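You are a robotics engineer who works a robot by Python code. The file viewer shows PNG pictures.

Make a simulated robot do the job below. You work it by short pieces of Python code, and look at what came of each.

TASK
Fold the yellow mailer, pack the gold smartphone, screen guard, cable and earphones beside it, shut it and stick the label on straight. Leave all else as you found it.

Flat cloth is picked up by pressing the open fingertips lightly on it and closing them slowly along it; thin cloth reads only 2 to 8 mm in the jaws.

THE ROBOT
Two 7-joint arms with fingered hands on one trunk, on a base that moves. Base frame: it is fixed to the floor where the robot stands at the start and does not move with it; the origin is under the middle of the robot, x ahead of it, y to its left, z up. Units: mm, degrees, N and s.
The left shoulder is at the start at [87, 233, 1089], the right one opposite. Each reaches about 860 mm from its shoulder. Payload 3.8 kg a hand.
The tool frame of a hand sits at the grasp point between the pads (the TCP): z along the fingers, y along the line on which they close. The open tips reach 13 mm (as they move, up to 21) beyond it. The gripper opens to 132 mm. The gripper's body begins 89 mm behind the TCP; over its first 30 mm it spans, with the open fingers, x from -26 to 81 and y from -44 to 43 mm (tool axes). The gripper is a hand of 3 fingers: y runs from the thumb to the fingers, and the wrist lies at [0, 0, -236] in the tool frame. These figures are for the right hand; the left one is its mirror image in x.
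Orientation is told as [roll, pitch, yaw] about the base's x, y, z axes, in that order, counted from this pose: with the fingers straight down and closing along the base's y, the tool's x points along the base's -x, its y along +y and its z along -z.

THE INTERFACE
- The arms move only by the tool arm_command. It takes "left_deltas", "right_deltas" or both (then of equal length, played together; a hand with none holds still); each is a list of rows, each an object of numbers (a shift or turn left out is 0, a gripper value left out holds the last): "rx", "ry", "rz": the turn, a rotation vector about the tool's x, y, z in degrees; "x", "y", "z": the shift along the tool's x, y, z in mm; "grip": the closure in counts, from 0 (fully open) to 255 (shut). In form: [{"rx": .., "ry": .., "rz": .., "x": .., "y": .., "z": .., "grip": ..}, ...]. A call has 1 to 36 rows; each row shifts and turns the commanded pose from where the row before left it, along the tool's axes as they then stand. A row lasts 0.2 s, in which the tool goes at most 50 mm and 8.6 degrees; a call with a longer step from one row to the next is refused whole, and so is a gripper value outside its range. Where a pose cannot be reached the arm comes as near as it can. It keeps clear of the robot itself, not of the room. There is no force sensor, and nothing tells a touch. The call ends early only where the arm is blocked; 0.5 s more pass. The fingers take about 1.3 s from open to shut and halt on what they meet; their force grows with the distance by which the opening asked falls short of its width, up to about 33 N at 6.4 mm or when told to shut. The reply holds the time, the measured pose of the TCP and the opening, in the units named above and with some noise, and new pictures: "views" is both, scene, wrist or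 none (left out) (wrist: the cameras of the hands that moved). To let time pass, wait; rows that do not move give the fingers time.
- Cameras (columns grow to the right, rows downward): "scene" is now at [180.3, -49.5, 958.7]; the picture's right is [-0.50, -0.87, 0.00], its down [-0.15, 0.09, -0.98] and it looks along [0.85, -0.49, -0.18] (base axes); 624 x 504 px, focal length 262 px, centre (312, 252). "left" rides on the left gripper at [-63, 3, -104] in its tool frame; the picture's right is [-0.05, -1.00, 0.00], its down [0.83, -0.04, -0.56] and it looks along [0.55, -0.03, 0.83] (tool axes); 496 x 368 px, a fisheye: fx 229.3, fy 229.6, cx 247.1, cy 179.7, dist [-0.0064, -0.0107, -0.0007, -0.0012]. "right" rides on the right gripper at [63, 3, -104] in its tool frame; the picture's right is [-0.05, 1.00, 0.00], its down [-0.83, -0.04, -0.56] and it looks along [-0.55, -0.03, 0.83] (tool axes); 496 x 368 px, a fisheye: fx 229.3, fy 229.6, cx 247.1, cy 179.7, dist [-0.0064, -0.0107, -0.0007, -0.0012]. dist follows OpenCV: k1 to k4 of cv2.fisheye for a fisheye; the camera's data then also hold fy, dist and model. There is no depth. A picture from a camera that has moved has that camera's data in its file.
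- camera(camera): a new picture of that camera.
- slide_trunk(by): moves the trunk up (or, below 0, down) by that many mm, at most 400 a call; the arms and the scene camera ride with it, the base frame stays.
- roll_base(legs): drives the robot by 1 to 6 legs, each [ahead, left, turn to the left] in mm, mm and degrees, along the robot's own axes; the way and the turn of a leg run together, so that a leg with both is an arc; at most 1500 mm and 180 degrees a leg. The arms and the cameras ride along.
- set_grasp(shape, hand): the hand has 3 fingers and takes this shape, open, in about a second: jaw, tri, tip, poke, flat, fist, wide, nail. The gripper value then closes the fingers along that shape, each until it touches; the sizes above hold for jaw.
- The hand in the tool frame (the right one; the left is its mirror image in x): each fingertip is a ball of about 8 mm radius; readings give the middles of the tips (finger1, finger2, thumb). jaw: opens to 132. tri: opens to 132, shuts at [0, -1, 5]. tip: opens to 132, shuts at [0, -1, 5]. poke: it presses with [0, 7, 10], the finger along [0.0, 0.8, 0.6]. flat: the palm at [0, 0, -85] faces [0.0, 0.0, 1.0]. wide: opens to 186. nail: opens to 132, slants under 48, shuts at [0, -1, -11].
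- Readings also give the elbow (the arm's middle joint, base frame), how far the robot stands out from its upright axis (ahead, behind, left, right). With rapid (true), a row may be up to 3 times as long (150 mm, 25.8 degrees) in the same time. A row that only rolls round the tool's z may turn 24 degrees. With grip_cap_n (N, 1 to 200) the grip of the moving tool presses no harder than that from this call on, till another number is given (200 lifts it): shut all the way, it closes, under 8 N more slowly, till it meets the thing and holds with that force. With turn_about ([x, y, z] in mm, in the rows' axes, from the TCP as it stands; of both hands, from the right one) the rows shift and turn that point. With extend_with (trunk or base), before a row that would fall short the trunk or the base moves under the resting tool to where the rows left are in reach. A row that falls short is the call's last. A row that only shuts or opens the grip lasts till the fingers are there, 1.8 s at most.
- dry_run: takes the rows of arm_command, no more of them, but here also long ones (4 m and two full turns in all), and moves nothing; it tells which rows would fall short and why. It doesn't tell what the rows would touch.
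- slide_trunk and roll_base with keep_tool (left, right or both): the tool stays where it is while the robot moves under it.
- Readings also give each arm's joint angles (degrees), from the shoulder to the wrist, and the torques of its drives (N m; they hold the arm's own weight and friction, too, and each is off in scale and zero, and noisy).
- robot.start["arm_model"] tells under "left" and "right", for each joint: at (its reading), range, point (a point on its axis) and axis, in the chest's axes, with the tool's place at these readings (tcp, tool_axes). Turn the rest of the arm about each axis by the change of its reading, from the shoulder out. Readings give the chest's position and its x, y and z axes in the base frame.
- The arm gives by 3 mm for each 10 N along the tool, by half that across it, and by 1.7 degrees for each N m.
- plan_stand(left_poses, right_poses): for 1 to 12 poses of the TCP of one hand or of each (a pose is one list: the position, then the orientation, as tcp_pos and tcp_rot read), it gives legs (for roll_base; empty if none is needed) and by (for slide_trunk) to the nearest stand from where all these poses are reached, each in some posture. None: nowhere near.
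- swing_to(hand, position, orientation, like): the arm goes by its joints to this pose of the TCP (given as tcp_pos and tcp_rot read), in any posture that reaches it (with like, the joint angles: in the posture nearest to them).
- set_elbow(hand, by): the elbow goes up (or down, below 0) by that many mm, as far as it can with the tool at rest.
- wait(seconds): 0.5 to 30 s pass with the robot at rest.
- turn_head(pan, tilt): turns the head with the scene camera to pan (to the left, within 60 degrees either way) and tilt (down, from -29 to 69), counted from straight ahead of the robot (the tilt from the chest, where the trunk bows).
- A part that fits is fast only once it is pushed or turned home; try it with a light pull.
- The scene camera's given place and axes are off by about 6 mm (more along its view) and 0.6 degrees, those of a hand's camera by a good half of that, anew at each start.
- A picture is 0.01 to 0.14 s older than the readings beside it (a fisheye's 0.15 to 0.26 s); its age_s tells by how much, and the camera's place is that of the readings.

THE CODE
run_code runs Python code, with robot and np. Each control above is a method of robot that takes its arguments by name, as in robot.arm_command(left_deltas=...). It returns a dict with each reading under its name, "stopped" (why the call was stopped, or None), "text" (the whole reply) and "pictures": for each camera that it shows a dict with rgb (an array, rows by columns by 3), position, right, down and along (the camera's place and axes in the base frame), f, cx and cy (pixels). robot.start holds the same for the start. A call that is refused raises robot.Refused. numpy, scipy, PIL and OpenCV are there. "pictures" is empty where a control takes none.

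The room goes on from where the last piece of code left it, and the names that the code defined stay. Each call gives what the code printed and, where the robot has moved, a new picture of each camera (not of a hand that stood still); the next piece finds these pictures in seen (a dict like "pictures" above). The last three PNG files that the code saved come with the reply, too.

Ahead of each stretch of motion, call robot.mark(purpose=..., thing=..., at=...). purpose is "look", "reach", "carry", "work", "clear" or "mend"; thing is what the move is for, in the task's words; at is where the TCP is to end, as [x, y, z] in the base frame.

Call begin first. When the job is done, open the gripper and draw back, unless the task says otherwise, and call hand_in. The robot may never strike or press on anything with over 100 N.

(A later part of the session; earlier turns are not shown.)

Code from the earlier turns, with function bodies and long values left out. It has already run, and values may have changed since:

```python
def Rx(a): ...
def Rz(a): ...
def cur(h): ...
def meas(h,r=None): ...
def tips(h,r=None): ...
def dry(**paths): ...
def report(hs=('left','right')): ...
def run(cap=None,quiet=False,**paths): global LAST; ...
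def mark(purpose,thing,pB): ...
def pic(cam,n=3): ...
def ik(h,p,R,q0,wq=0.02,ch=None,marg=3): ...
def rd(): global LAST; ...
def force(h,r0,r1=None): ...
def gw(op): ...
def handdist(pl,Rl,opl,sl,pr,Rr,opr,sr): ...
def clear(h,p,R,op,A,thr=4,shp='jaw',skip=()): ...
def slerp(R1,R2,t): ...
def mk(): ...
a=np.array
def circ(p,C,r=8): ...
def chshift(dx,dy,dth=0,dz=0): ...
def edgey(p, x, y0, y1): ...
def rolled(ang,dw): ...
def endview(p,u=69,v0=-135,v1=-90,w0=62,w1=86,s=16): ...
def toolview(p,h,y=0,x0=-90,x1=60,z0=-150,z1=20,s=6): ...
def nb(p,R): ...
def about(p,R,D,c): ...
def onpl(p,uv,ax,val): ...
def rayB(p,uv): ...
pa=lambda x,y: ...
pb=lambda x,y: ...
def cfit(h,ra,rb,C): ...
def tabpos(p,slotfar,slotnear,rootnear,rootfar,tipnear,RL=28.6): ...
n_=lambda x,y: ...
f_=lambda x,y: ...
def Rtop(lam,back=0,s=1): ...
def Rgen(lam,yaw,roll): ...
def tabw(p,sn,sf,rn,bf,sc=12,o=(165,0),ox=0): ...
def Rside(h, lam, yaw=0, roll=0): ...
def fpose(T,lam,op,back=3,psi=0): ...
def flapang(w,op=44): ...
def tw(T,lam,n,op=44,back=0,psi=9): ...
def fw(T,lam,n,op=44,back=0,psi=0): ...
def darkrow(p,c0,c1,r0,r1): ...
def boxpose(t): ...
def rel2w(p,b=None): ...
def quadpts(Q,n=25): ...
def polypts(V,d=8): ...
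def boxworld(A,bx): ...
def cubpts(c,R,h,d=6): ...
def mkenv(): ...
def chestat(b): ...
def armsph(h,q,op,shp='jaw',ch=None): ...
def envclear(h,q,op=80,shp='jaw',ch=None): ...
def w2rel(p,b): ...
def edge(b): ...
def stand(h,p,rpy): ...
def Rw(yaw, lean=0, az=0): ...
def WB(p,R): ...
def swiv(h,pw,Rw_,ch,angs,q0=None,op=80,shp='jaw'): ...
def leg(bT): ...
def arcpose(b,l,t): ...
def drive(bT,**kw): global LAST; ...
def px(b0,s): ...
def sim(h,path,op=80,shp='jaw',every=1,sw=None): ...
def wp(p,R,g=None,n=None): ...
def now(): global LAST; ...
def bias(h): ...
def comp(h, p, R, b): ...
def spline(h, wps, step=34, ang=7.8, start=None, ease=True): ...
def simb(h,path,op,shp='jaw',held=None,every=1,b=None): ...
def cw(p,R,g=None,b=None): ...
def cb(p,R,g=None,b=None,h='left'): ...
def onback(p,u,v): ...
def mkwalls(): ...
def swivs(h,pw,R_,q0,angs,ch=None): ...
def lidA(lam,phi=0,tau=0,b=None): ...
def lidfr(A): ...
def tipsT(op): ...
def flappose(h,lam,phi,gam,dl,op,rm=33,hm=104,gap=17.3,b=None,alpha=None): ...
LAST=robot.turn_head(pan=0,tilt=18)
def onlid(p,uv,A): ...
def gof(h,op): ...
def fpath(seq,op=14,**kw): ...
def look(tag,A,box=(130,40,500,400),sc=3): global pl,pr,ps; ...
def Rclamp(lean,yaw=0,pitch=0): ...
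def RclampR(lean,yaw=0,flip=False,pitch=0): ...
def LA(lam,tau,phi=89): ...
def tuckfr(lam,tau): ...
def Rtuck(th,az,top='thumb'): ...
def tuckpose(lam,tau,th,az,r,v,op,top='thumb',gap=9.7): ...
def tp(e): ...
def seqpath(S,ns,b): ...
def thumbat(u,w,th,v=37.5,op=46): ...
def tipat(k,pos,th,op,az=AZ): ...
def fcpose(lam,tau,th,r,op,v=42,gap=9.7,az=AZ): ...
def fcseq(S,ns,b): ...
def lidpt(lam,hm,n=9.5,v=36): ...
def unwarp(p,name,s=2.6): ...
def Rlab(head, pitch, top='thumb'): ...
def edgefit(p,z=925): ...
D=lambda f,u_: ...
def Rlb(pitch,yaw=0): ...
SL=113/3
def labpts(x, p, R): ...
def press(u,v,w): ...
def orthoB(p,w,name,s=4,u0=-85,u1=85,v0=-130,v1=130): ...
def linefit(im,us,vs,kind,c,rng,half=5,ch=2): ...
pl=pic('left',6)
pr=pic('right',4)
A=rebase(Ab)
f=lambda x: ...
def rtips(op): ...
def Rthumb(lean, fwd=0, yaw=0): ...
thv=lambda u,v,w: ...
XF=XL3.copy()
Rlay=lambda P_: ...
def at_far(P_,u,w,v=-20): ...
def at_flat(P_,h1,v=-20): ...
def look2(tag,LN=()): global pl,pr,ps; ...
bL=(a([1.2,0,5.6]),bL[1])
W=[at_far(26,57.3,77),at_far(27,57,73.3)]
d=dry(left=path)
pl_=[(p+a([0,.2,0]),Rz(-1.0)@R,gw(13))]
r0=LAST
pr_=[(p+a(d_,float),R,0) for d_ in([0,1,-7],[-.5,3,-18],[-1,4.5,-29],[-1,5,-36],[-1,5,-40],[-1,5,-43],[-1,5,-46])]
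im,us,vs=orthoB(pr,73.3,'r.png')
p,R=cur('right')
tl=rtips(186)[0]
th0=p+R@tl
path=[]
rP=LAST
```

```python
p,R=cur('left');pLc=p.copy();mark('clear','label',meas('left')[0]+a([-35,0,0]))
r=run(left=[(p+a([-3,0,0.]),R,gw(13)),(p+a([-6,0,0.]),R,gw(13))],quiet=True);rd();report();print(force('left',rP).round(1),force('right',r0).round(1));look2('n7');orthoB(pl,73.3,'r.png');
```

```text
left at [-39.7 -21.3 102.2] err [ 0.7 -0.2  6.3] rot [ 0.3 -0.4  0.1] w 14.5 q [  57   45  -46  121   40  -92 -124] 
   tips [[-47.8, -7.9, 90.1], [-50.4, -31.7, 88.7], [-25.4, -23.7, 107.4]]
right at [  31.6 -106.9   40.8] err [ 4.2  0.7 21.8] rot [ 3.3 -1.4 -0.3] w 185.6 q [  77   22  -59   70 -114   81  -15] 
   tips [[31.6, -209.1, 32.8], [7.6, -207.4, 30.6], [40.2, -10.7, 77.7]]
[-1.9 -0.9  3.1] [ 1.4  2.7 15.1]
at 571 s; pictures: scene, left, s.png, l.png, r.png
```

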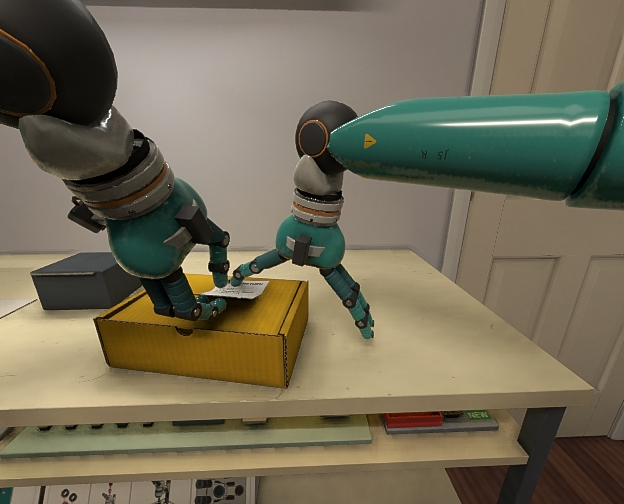

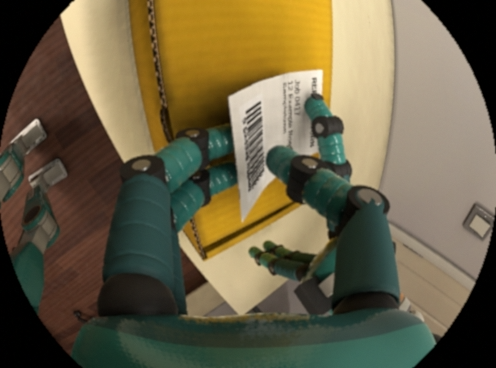

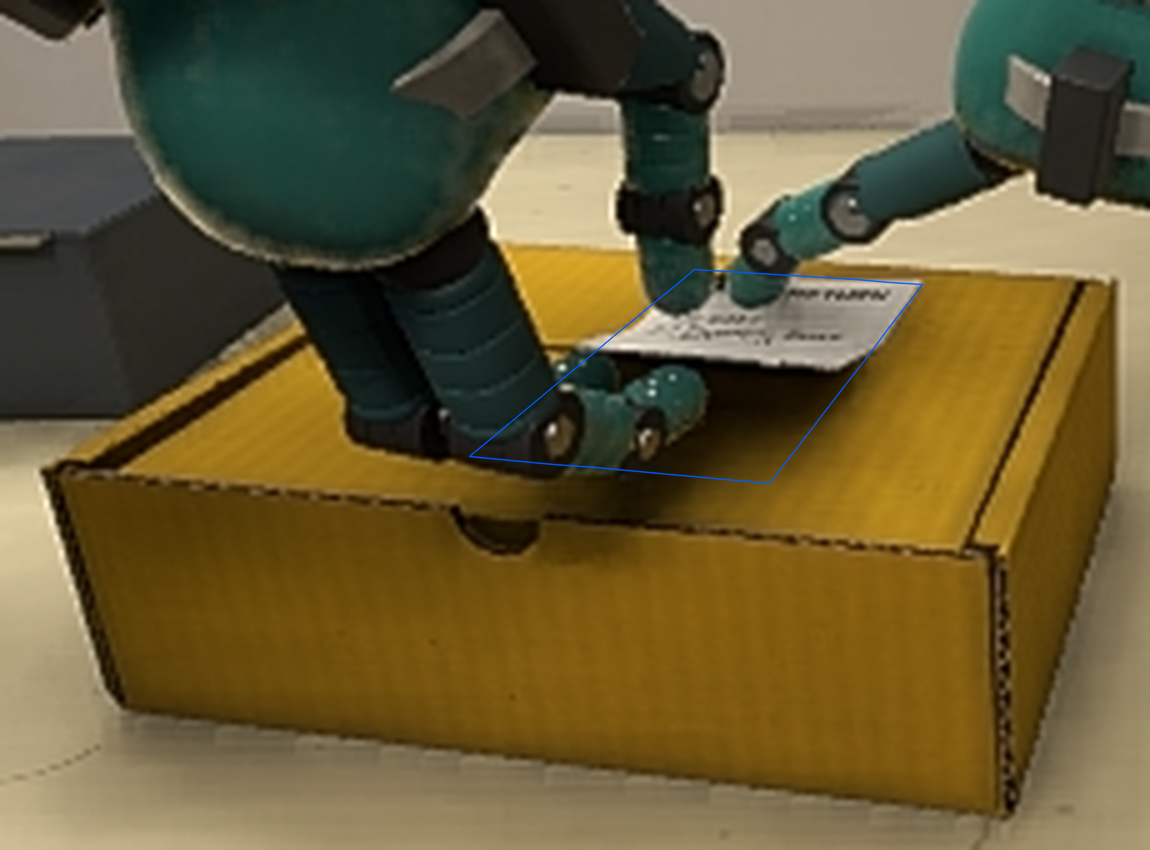

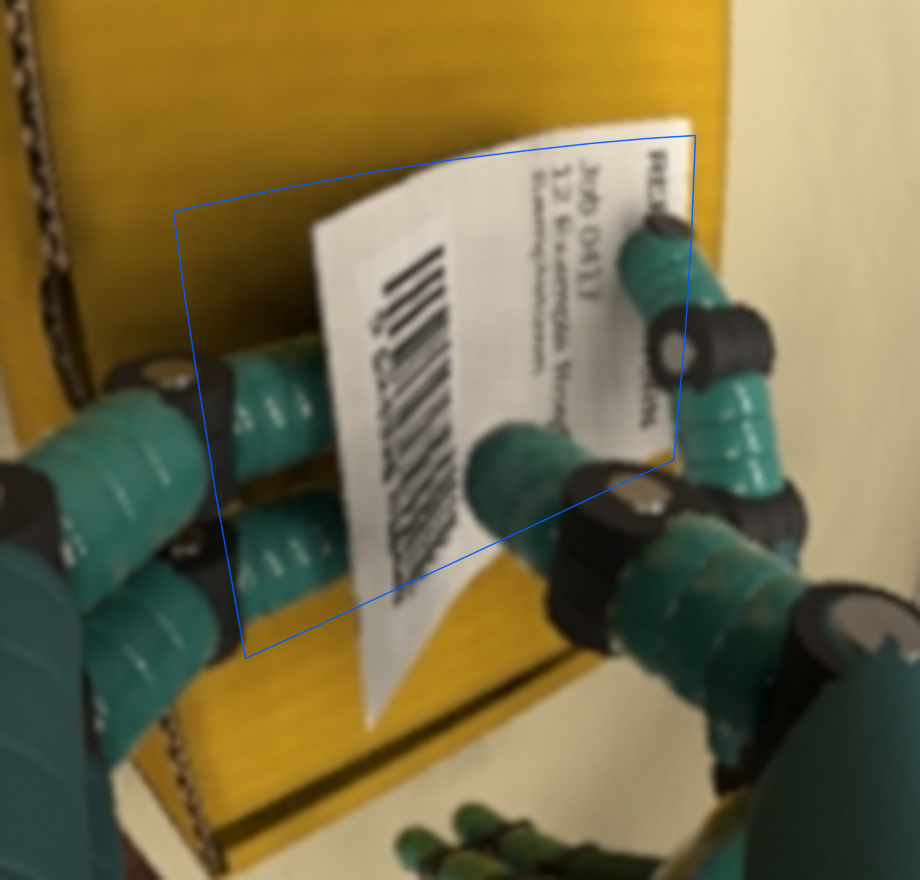

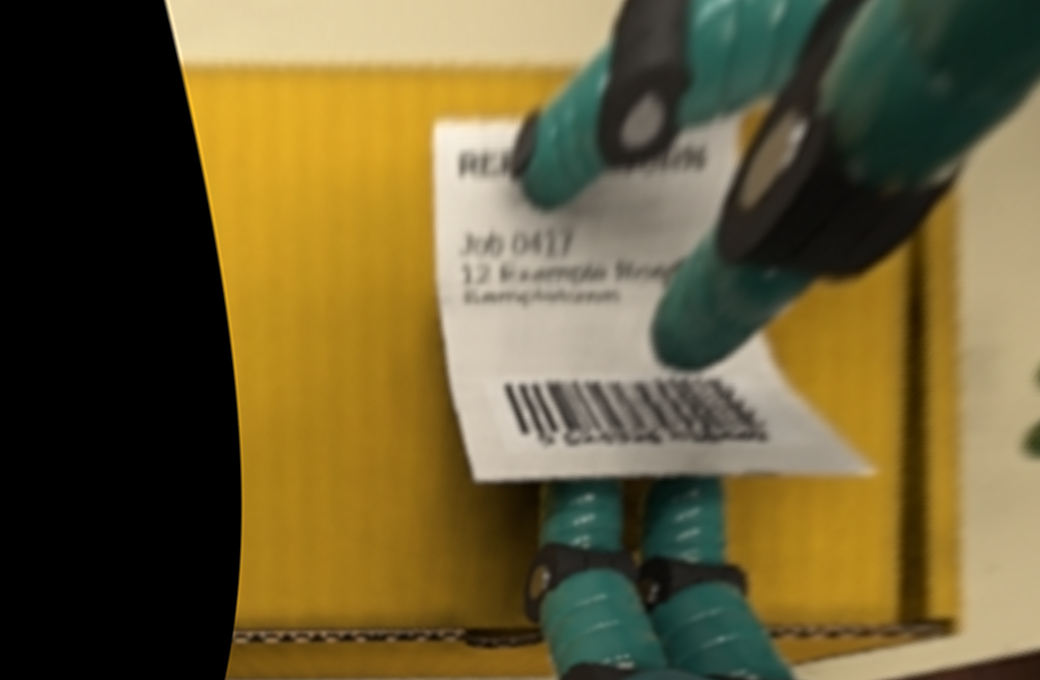

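```python
p,R=cur('left')
r=run(left=[(p+a(d_,float),R,gw(13)) for d_ in([-5,0,0],[-12,0,0],[-20,0,1],[-25,0,3])],quiet=True);rd();report();print(force('right',r0).round(1));look2('n8');orthoB(pl,73.3,'r.png');
```

```text
left at [-64.8 -22.  106.7] err [ 0.6 -1.   7.8] rot [ 0.4 -0.4  0.2] w 14.5 q [  55   46  -45  127   39  -96 -122] 
   tips [[-72.9, -8.7, 94.6], [-75.4, -32.5, 93.2], [-50.5, -24.5, 111.9]]
right at [  31.6 -106.7   41.1] err [ 4.1  0.9 22.1] rot [ 3.4 -1.4 -0.3] w 185.6 q [  77   22  -59   71 -114   82  -15] 
   tips [[31.6, -208.9, 32.9], [7.6, -207.2, 30.7], [40.1, -11.0, 78.0]]
[ 1.2  2.9 15.3]
at 574 s; pictures: scene, left, s.png, l.png, r.png
```

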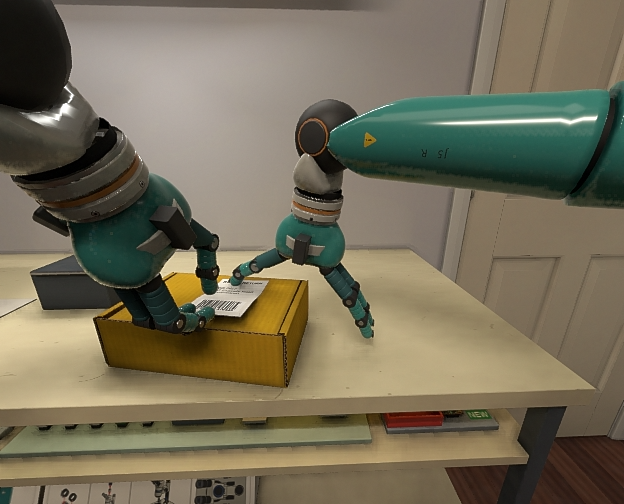

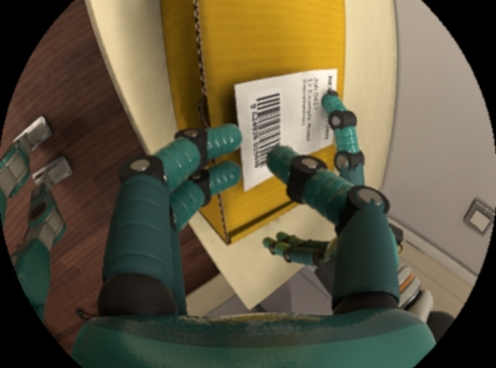

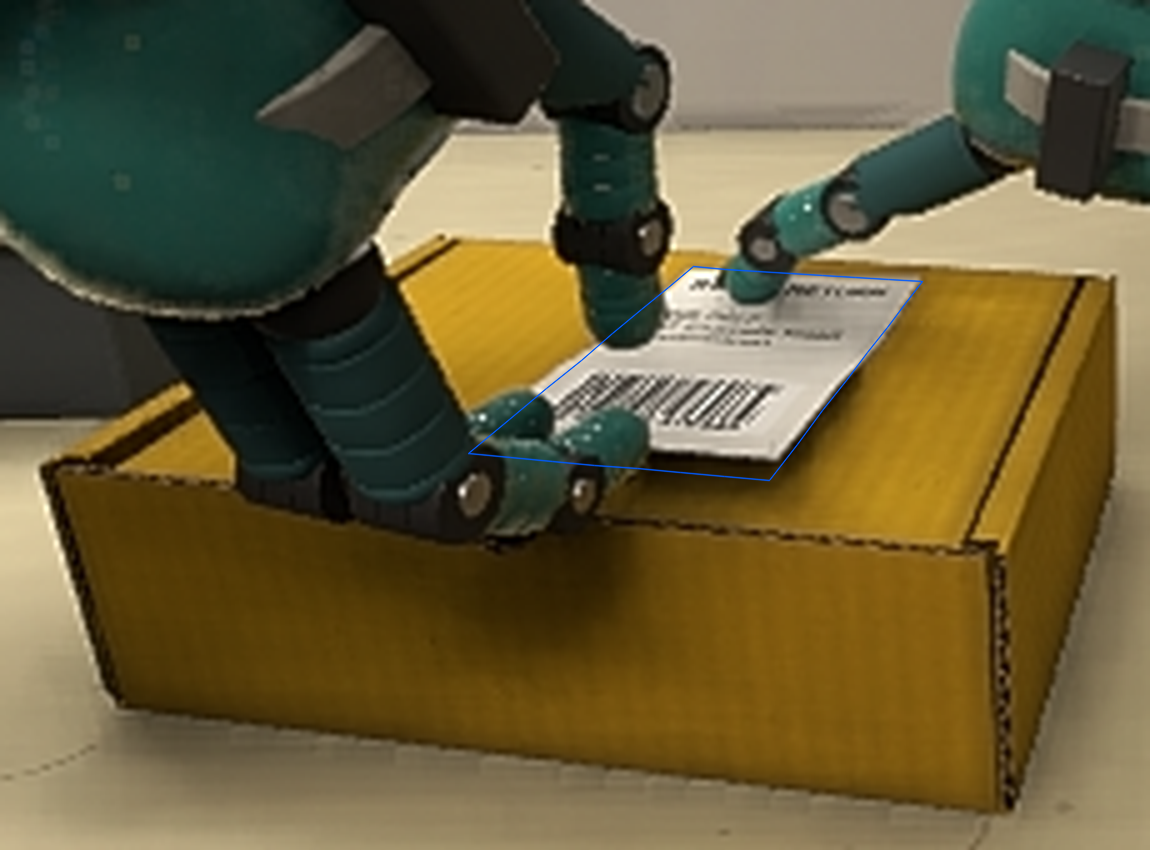

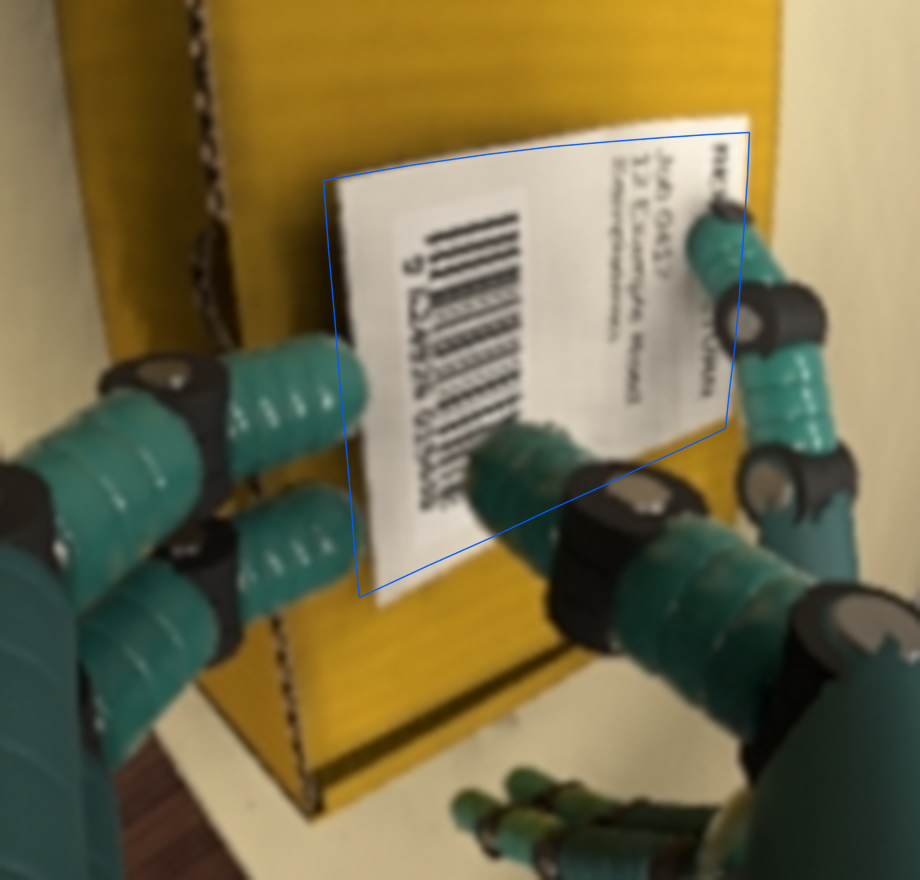

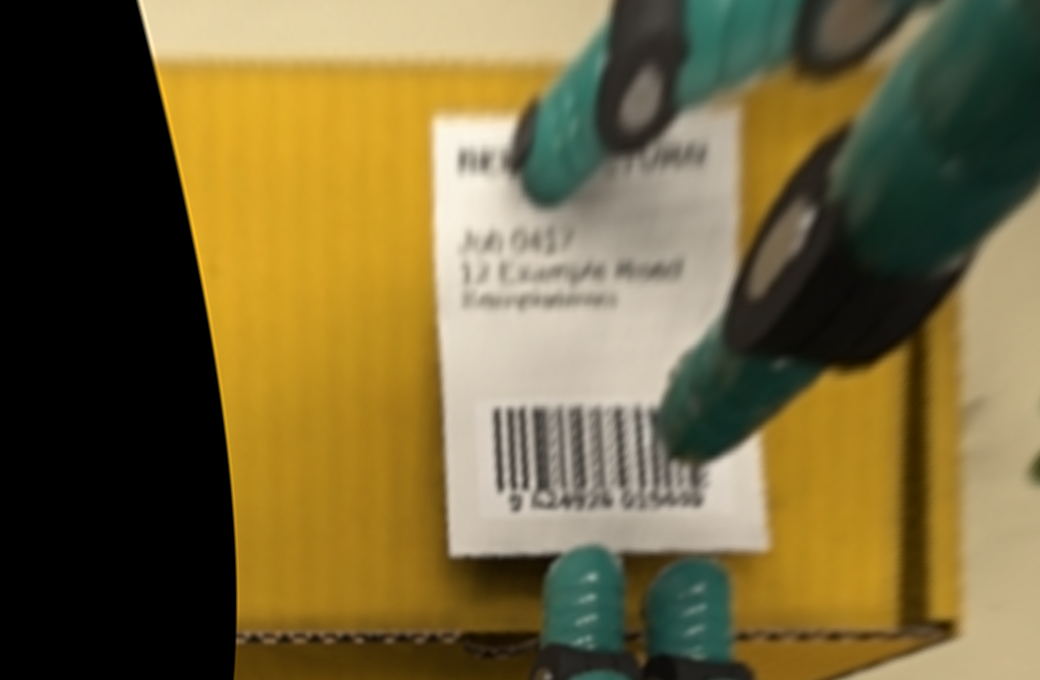

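```python
bL=bias('left');pL,RL=meas('left');pR,RR=meas('right')
for P_,yaw in((88,0),(88,10),(85,0)):
    R=Rlab(yaw,P_);T=tipsT(22)@R.T;pp=a([-20,-19,80.])-T.mean(0)*0-(T[0]+(T[1]+T[2])/2)/2;q=a(LAST['left_joint angles'])
    for k in np.linspace(0,1,6)[1:]: q,e=ik('left',pL*(1-k)+pp*k+a([0,0,15])*np.sin(np.pi*k),slerp(RL,R,k),q)
    print(P_,yaw,(pp+T).round(1).tolist(),q.round(),round(e,1),handdist(pp,R,22,'jaw',pR,RR,186,'wide'),handdist(pp+a([0,0,12]),R,22,'jaw',pR,RR,186,'wide'),handdist(pp+a([0,0,-5]),R,22,'jaw',pR,RR,186,'wide'))
R=Rlab(0,88);T=tipsT(22)@R.T;pp=a([-20,-19,80.])-(T[0]+(T[1]+T[2])/2)/2
path=spline('left',[cb(a([-42,-20,108.]),slerp(RL,R,.6),gw(22),bL,'left'),cb(pp+a([0,0,13]),R,gw(22),bL,'left')],step=14)
print([(clear('left',p+bL[0],bL[1]@R_,22,A,thr=9),handdist(p+bL[0],R_,22,'jaw',pR,RR,186,'wide')[0]) for p,R_,g in path]);d=dry(left=path+[cb(pp-a([0,0,10]),R,gw(22),bL,'left')])
```

```text
88 0 [[-0.9, -19.0, 81.2], [-39.1, -31.0, 78.8], [-39.1, -7.0, 78.8]] [  69.   33.  -43.   85.   65. -107. -135.] 0.0 (6, 'thL1', 'thL1') (10, 'thL1', 'thL1') (5, 'thL1', 'thL1')
88 10 [[-1.2, -15.7, 81.2], [-36.7, -34.1, 78.8], [-40.9, -10.5, 78.8]] [  68.   32.  -41.   85.   63. -108. -126.] 0.0 (9, 'thL1', 'thL1') (14, 'thL1', 'thL1') (8, 'thL1', 'thL1')
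85 0 [[-1.0, -19.0, 82.2], [-39.0, -31.0, 77.8], [-39.0, -7.0, 77.8]] [  68.   34.  -43.   88.   63. -105. -134.] 0.0 (8, 'thL1', 'thL1') (12, 'thL1', 'thL1') (7, 'thL1', 'thL1')
[({}, 58), ({}, 47), ({}, 35), ({}, 19), ({}, 11)]
every row is in reach
left fingertips at the last pose, as now bent (base frame): [[536.0, -220.0, 917.0], [534.0, -244.0, 917.0], [565.0, -234.0, 918.0]]
at 574 s; pictures: scene
```

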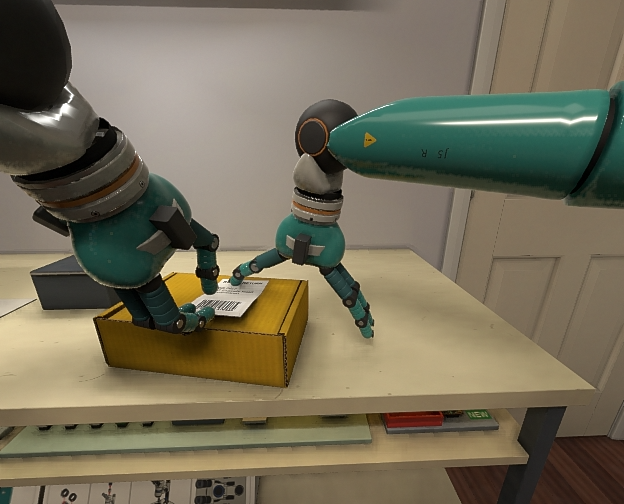

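```python
R=Rlab(9,88.5);T=tipsT(22)@R.T;pp=a([-24.5,-16,81.])-(T[0]+(T[1]+T[2])/2)/2;print((pp+T).round(1),handdist(pp-a([0,0,5]),R,22,'jaw',pR,RR,186,'wide'))
path=spline('left',[cb(a([-44,-19,108.]),slerp(RL,R,.6),gw(22),bL,'left'),cb(pp+a([0,0,13]),R,gw(22),bL,'left')],step=14)
path+=[cb(pp+a([0,0,d_]),R,gw(22),bL,'left') for d_ in(7,2,-2,-6)]
mark('work','label (press it on)',pp);r=run(left=path[:-4],quiet=True);rL=LAST;report(['left']);r=run(left=path[-4:],quiet=True);rd();report();print(force('left',rL).round(1),force('right',r0).round(1));look2('n9');orthoB(pl,72,'r.png');
```

```text
[[ -5.6 -13.   82. ]
 [-41.5 -30.8  80. ]
 [-45.3  -7.1  80. ]] (13, 'thL1', 'thL1')
left at [-24.6 -16.4  96.1] err [ 0.8 -1.3  5.4] rot [ 0.1 -0.7 -0.1] w 23.2 q [  74   38  -51   86   73 -102 -124] 
   tips [[-45.3, -7.3, 89.9], [-41.7, -31.4, 90.6], [-4.6, -13.1, 92.3]]
left at [-24.  -16.3  82.7] err [ 1.4 -1.3 11. ] rot [ 0.  -0.7  0. ] w 18.7 q [  72   38  -51   86   72 -100 -124] 
   tips [[-40.1, -6.7, 78.4], [-35.4, -30.3, 78.6], [-9.3, -13.8, 81.6]]
right at [  31.2 -106.5   40.5] err [ 3.7  1.1 21.5] rot [ 3.3 -1.6 -0.5] w 185.6 q [  77   22  -59   71 -114   81  -15] 
   tips [[30.9, -208.7, 32.5], [6.9, -207.0, 30.2], [39.6, -10.4, 78.3]]
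[0.2 1.  9.4] [ 1.8  1.5 14.8]
at 577 s; pictures: scene, left, s.png, l.png, r.png
```

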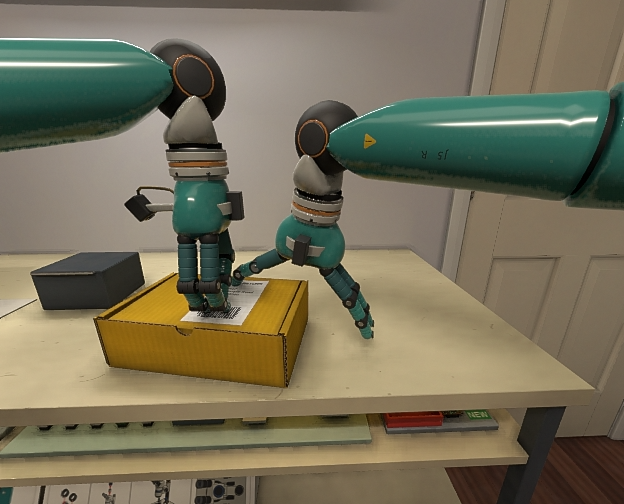

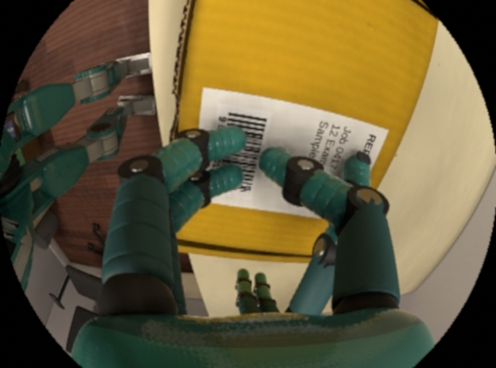

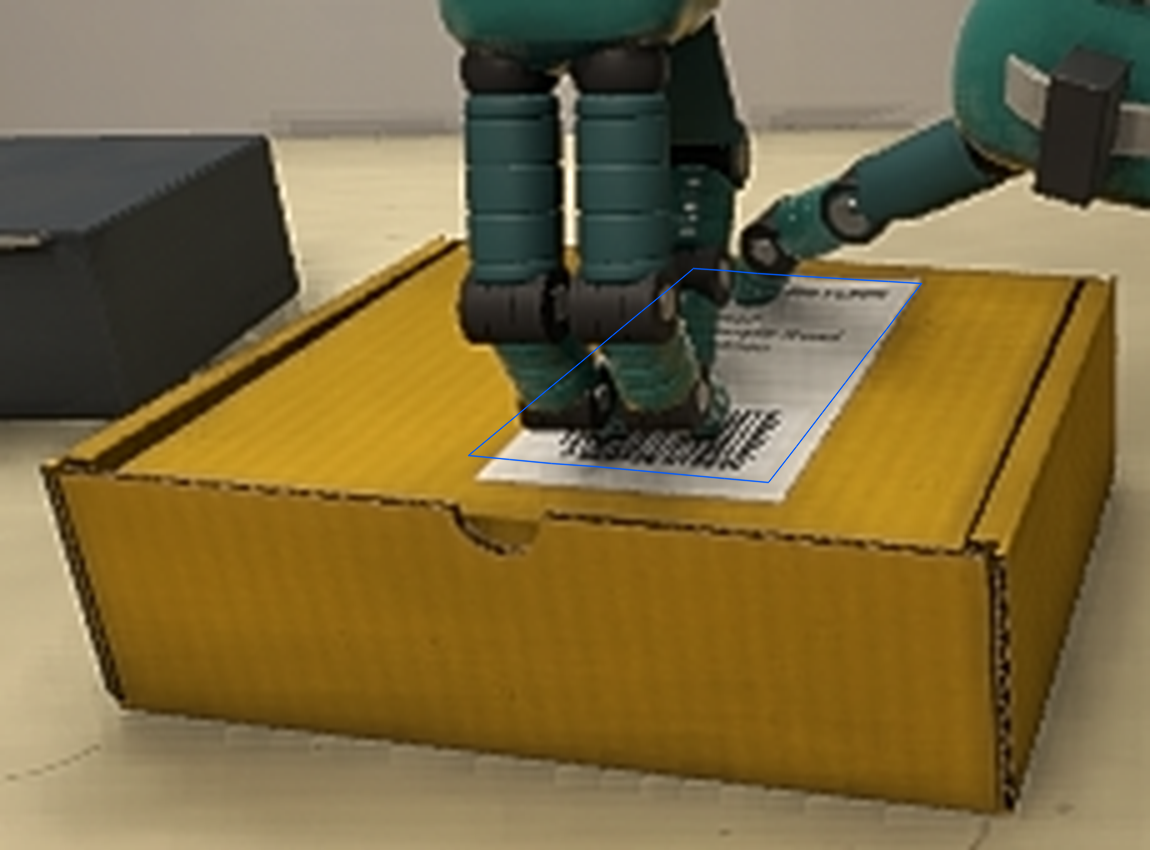

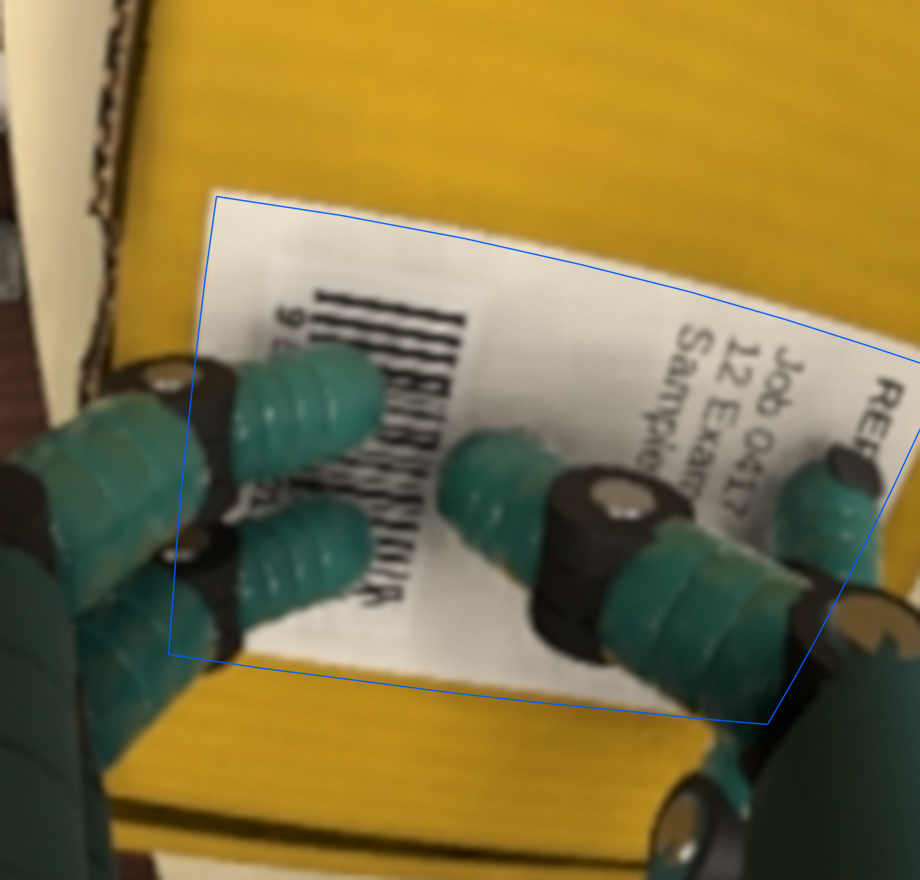

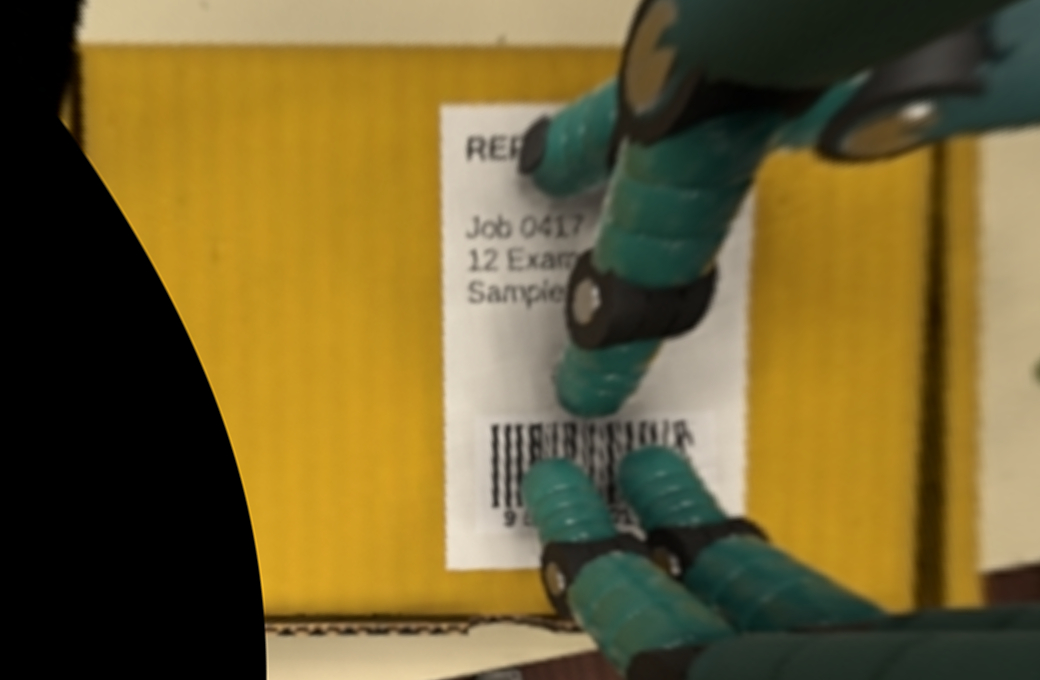

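```python
p,R=cur('left');pl_=[(p+a([0,0,d_]),R,gw(22)) for d_ in(-3,-6,-8)]
r=run(left=pl_,quiet=True);print(force('left',rL).round(1),tips('left').round(1).tolist())
p,R=cur('right');mark('clear','label',meas('right')[0]+a([0,-40,75]))
pr_=[(p+a(d_,float),R,0) for d_ in([0,0,7],[0,0,15],[0,0,22],[0,-4,34],[0,-14,54],[-2,-28,76],[-4,-38,90])]
print([handdist(*meas('left'),20,'jaw',p_+a([3,0,12]),R,186,'wide')[0] for p_,R,g in pr_])
r=run(right=pr_,quiet=True);rd();report();print(force('left',rL).round(1));look2('o1');orthoB(pr,72,'r.png');
```

```text
[-1.5  2.4 27.2] [[-42.8, -7.1, 80.3], [-39.0, -30.6, 79.6], [-3.0, -13.0, 83.1]]
[15, 13, 10, 9, 10, 14, 24]
left at [-20.9 -17.2  83.8] err [ 4.4 -2.1 20.1] rot [ 0.2 -1.  -0.1] w 23.4 q [  73   38  -51   85   72 -100 -124] 
   tips [[-42.7, -8.3, 78.4], [-38.8, -31.6, 78.4], [-0.5, -13.8, 80.3]]
right at [  25.3 -146.8  119.7] err [ 1.9 -1.2 10.7] rot [ 0.1 -1.  -0.4] w 185.7 q [  81   29  -54   79 -109   93  -13] 
   tips [[25.0, -249.3, 117.5], [1.0, -247.7, 115.4], [34.1, -48.9, 150.7]]
[ 2.   2.1 27.4]
at 581 s; pictures: scene, right, left, s.png, l.png, r.png
```

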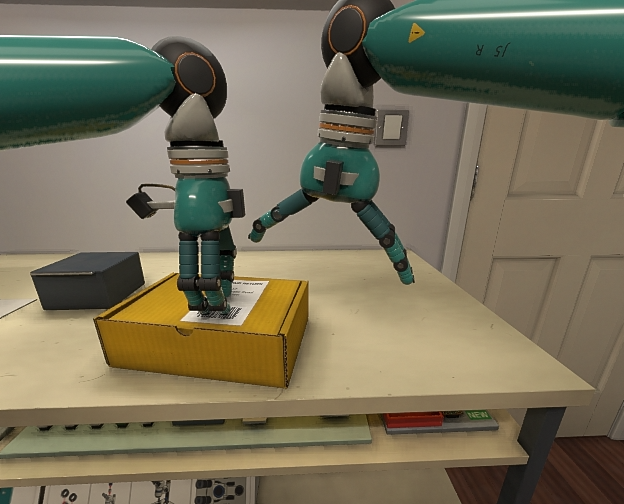

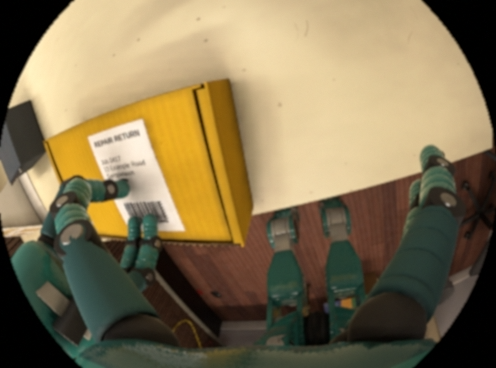

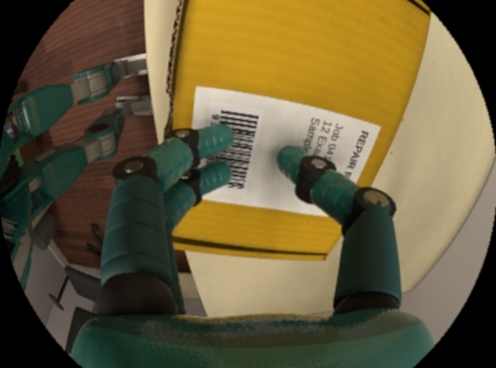

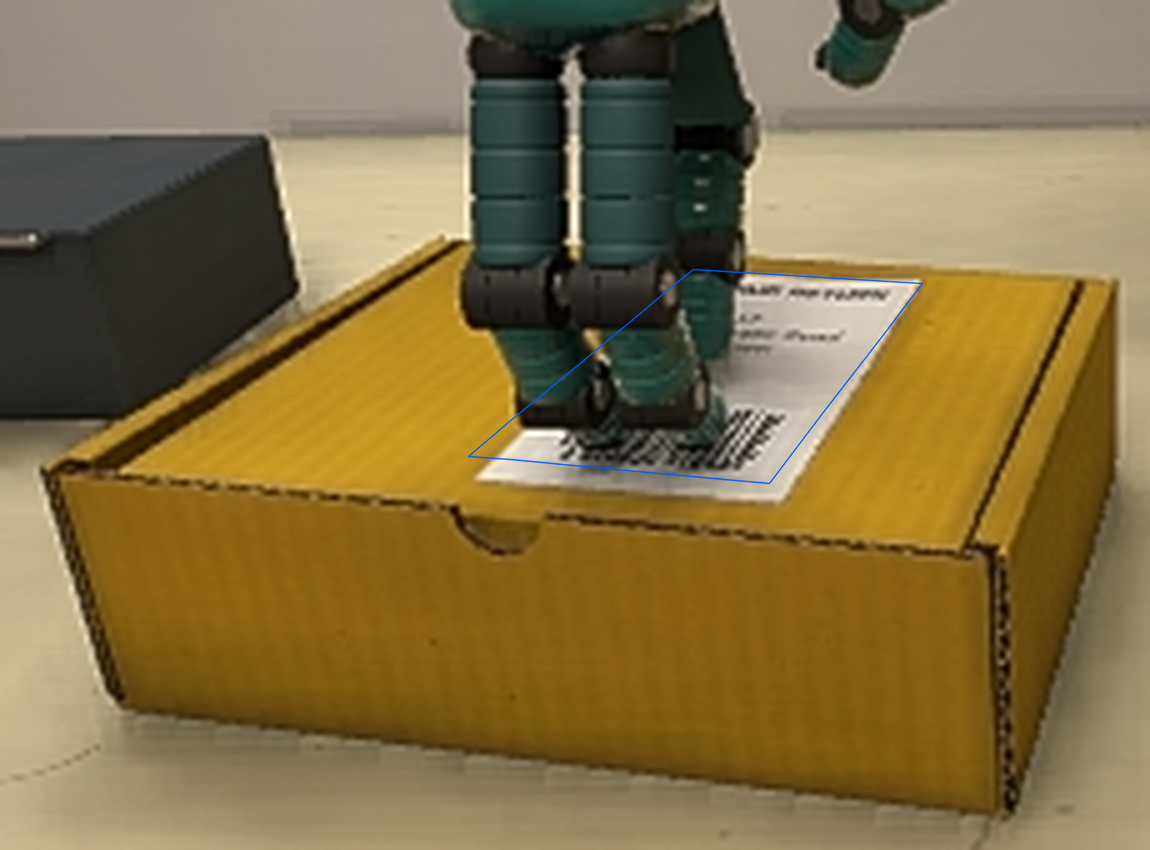

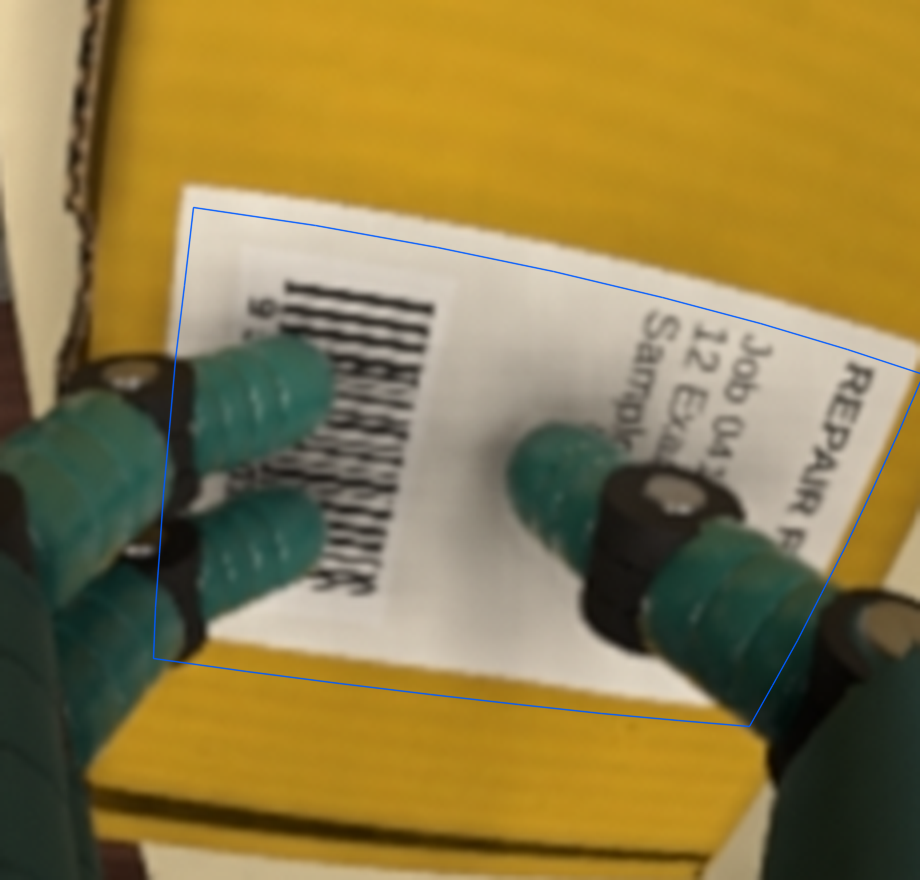

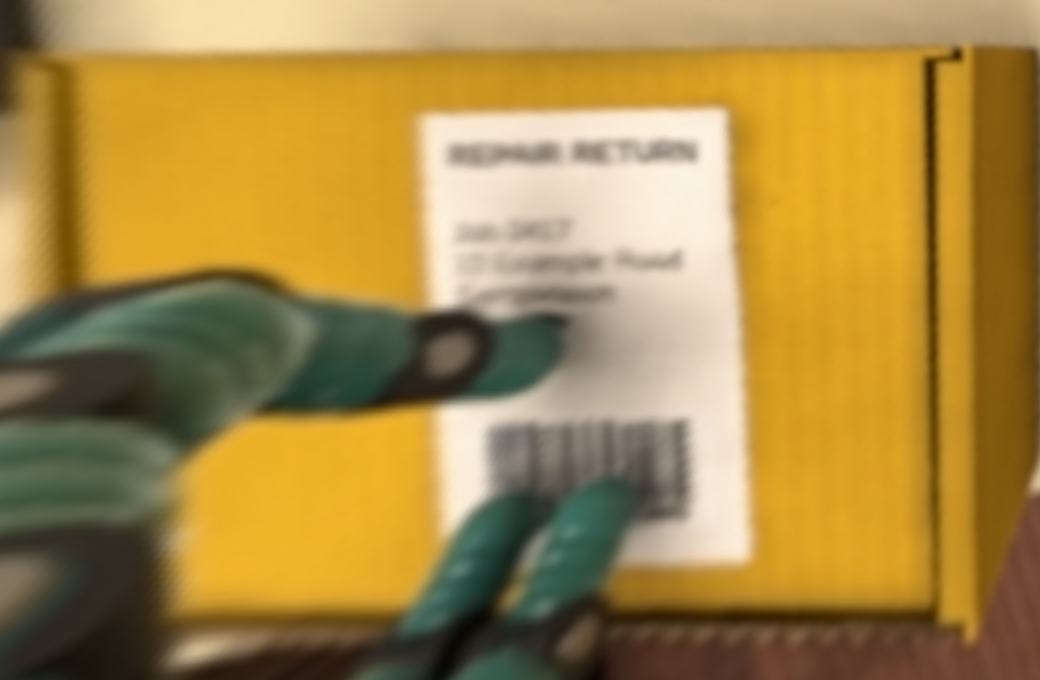

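```python
p,R=cur('left');mark('clear','label',meas('left')[0]+a([0,0,25]))
r=run(left=[(p+a([0,0,d_]),R,gw(22)) for d_ in(6,13,19,28,38)],quiet=True);rd();report(['left']);look2('o2');im,us,vs=orthoB(pl,71,'r.png');orthoB(pr,71,'l.png');
```

```text
left at [-25.3 -15.7 107.1] err [ 0.  -0.6  5.4] rot [ 0.3 -0.4  0. ] w 21.9 q [  76   39  -52   86   75 -102 -123] 
   tips [[-45.5, -6.5, 101.9], [-41.8, -31.2, 101.6], [-5.7, -13.0, 103.5]]
at 584 s; pictures: scene, left, s.png, r.png, l.png
```

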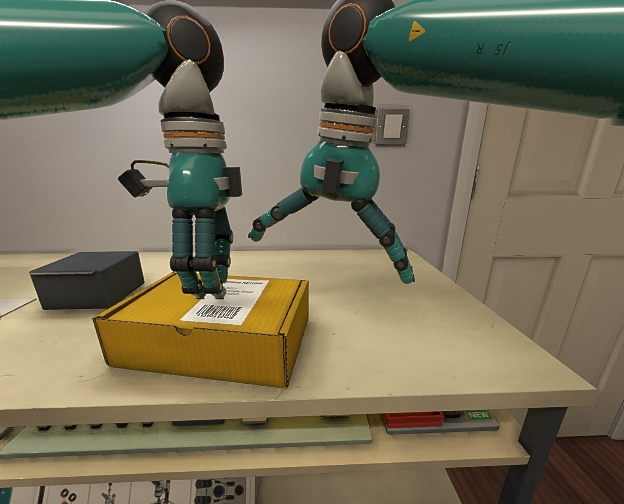

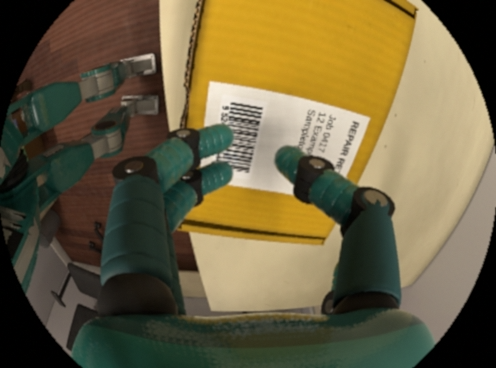

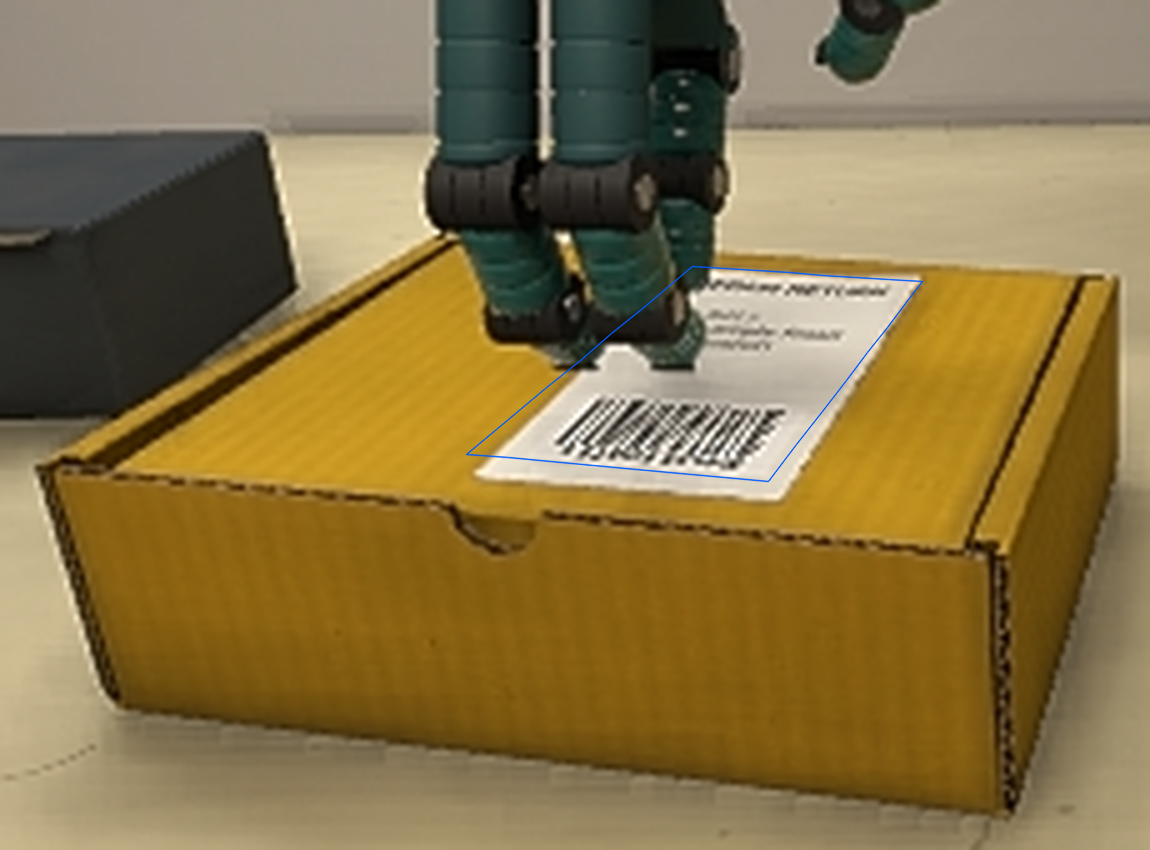

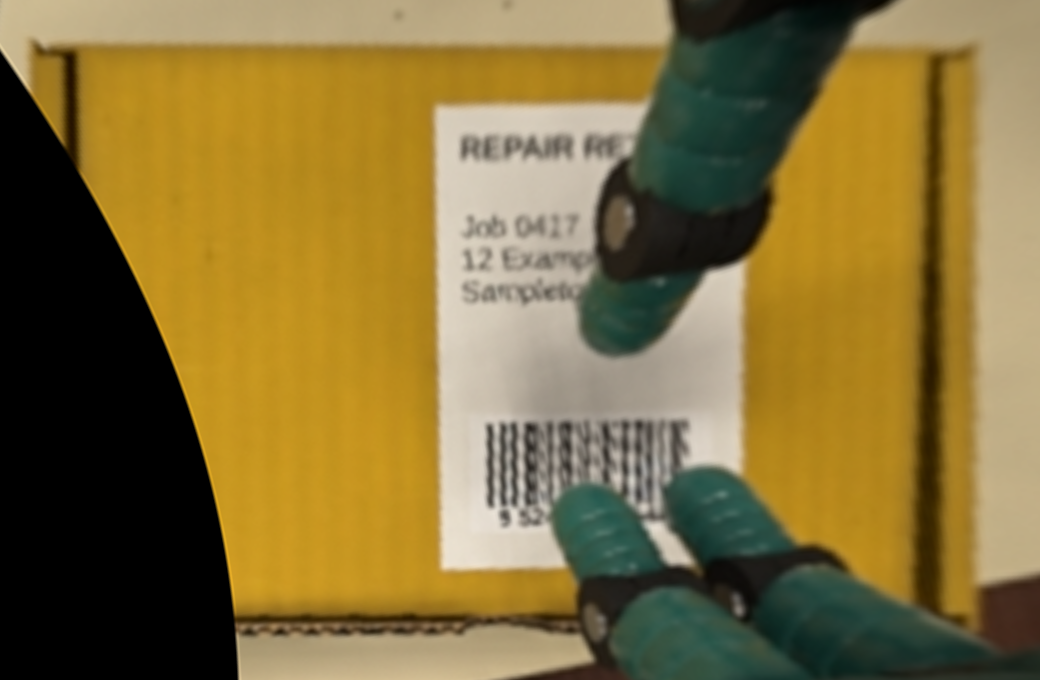

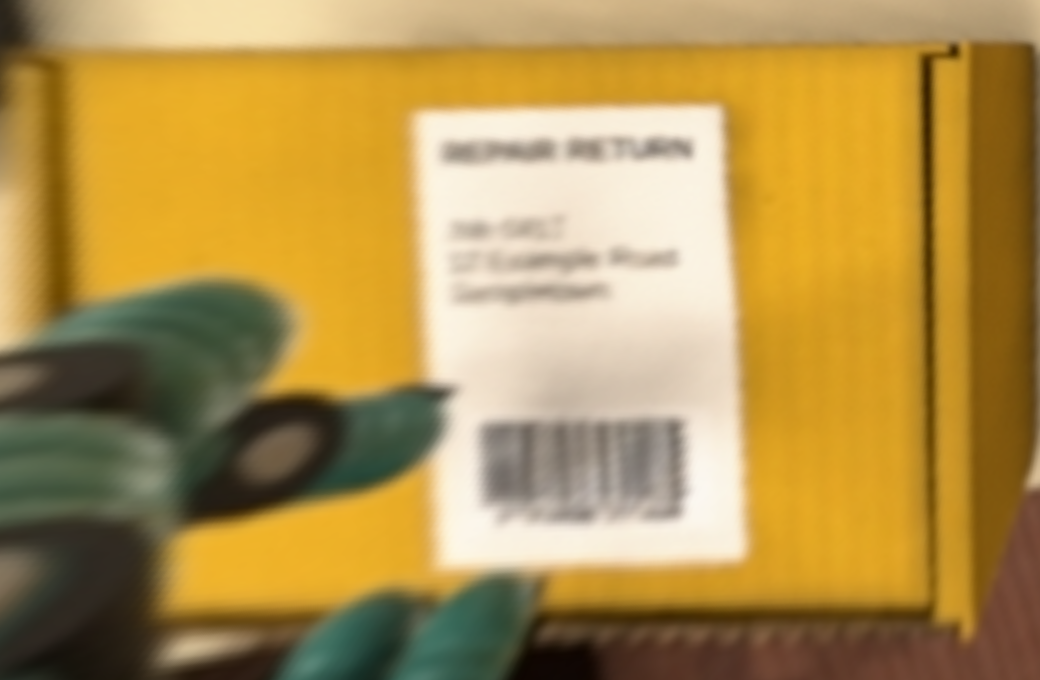

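```python
bL=bias('left');bR=bias('right');pL,RL=meas('left');pR,RR=meas('right')
R=Rlab(1,88.5);T=rtips(76)@R.T
def cp_(v,w): return a([0.5,v,w])-(T[0]+(T[1]+T[2])/2)/2
pl_=spline('left',[cb(cp_(2,93),R,gw(76),bL,'left')],step=7)
pl_+=[cb(cp_(2,w_),R,gw(76),bL,'left') for w_ in(86,80,75,71,69)]
pr_=spline('right',[cb(a([-10,-265,150.]),Rx(10)@RR,0,bR,'right')],step=22);pr_+=[pr_[-1]]*(len(pl_)-len(pr_))
print((cp_(2,80)+T).round(),[handdist(l[0]+bL[0],l[1],76,'jaw',r_[0]+bR[0],r_[1],186,'wide')[0] for l,r_ in zip(pl_,pr_)],handdist(cp_(-40,80),R,76,'jaw',pr_[-1][0]+bR[0],pr_[-1][1],186,'wide'));d=dry(left=pl_,right=pr_)
if 'every row' in d['text']:
    mark('work','label (press its corners on)',cp_(2,80));rL=LAST;r=run(left=pl_,right=pr_,quiet=True);rd();report();print(force('left',rL).round(1))
    pl=pic('left',3);orthoB(pl,71,'l.png');
```

```text
[[ 47.   3.  82.]
 [-46. -11.  78.]
 [-46.  13.  78.]] [36, 53, 65, 84, 108, 119, 119, 119, 120, 120] (77, 'block', 'thtip')
every row is in reach
left fingertips at the last pose, as now bent (base frame): [[554.0, -201.0, 918.0], [553.0, -225.0, 918.0], [592.0, -215.0, 920.0]]
right fingertips at the last pose, as now bent (base frame): [[534.0, -580.0, 980.0], [510.0, -576.0, 978.0], [556.0, -389.0, 1047.0]]
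left at [ 2.1  3.5 85.2] err [ 1.8  0.8 17.1] rot [ 0.2 -0.4  0. ] w 76.3 q [  75   38  -53   78   74  -98 -138] 
   tips [[-44.3, 14.7, 79.0], [-43.4, -9.1, 79.5], [49.0, 4.4, 82.2]]
right at [ -12.5 -264.   151.9] err [ 0.8 -0.1 12.9] rot [-0.2 -1.  -0.3] w 185.7 q [ 67  53 -42 106 -99  90 -13] 
   tips [[-12.6, -364.6, 132.4], [-36.6, -362.7, 130.6], [-3.8, -172.7, 199.0]]
[-1.3  2.3 21.8]
at 588 s; pictures: scene, right, left, l.png
```

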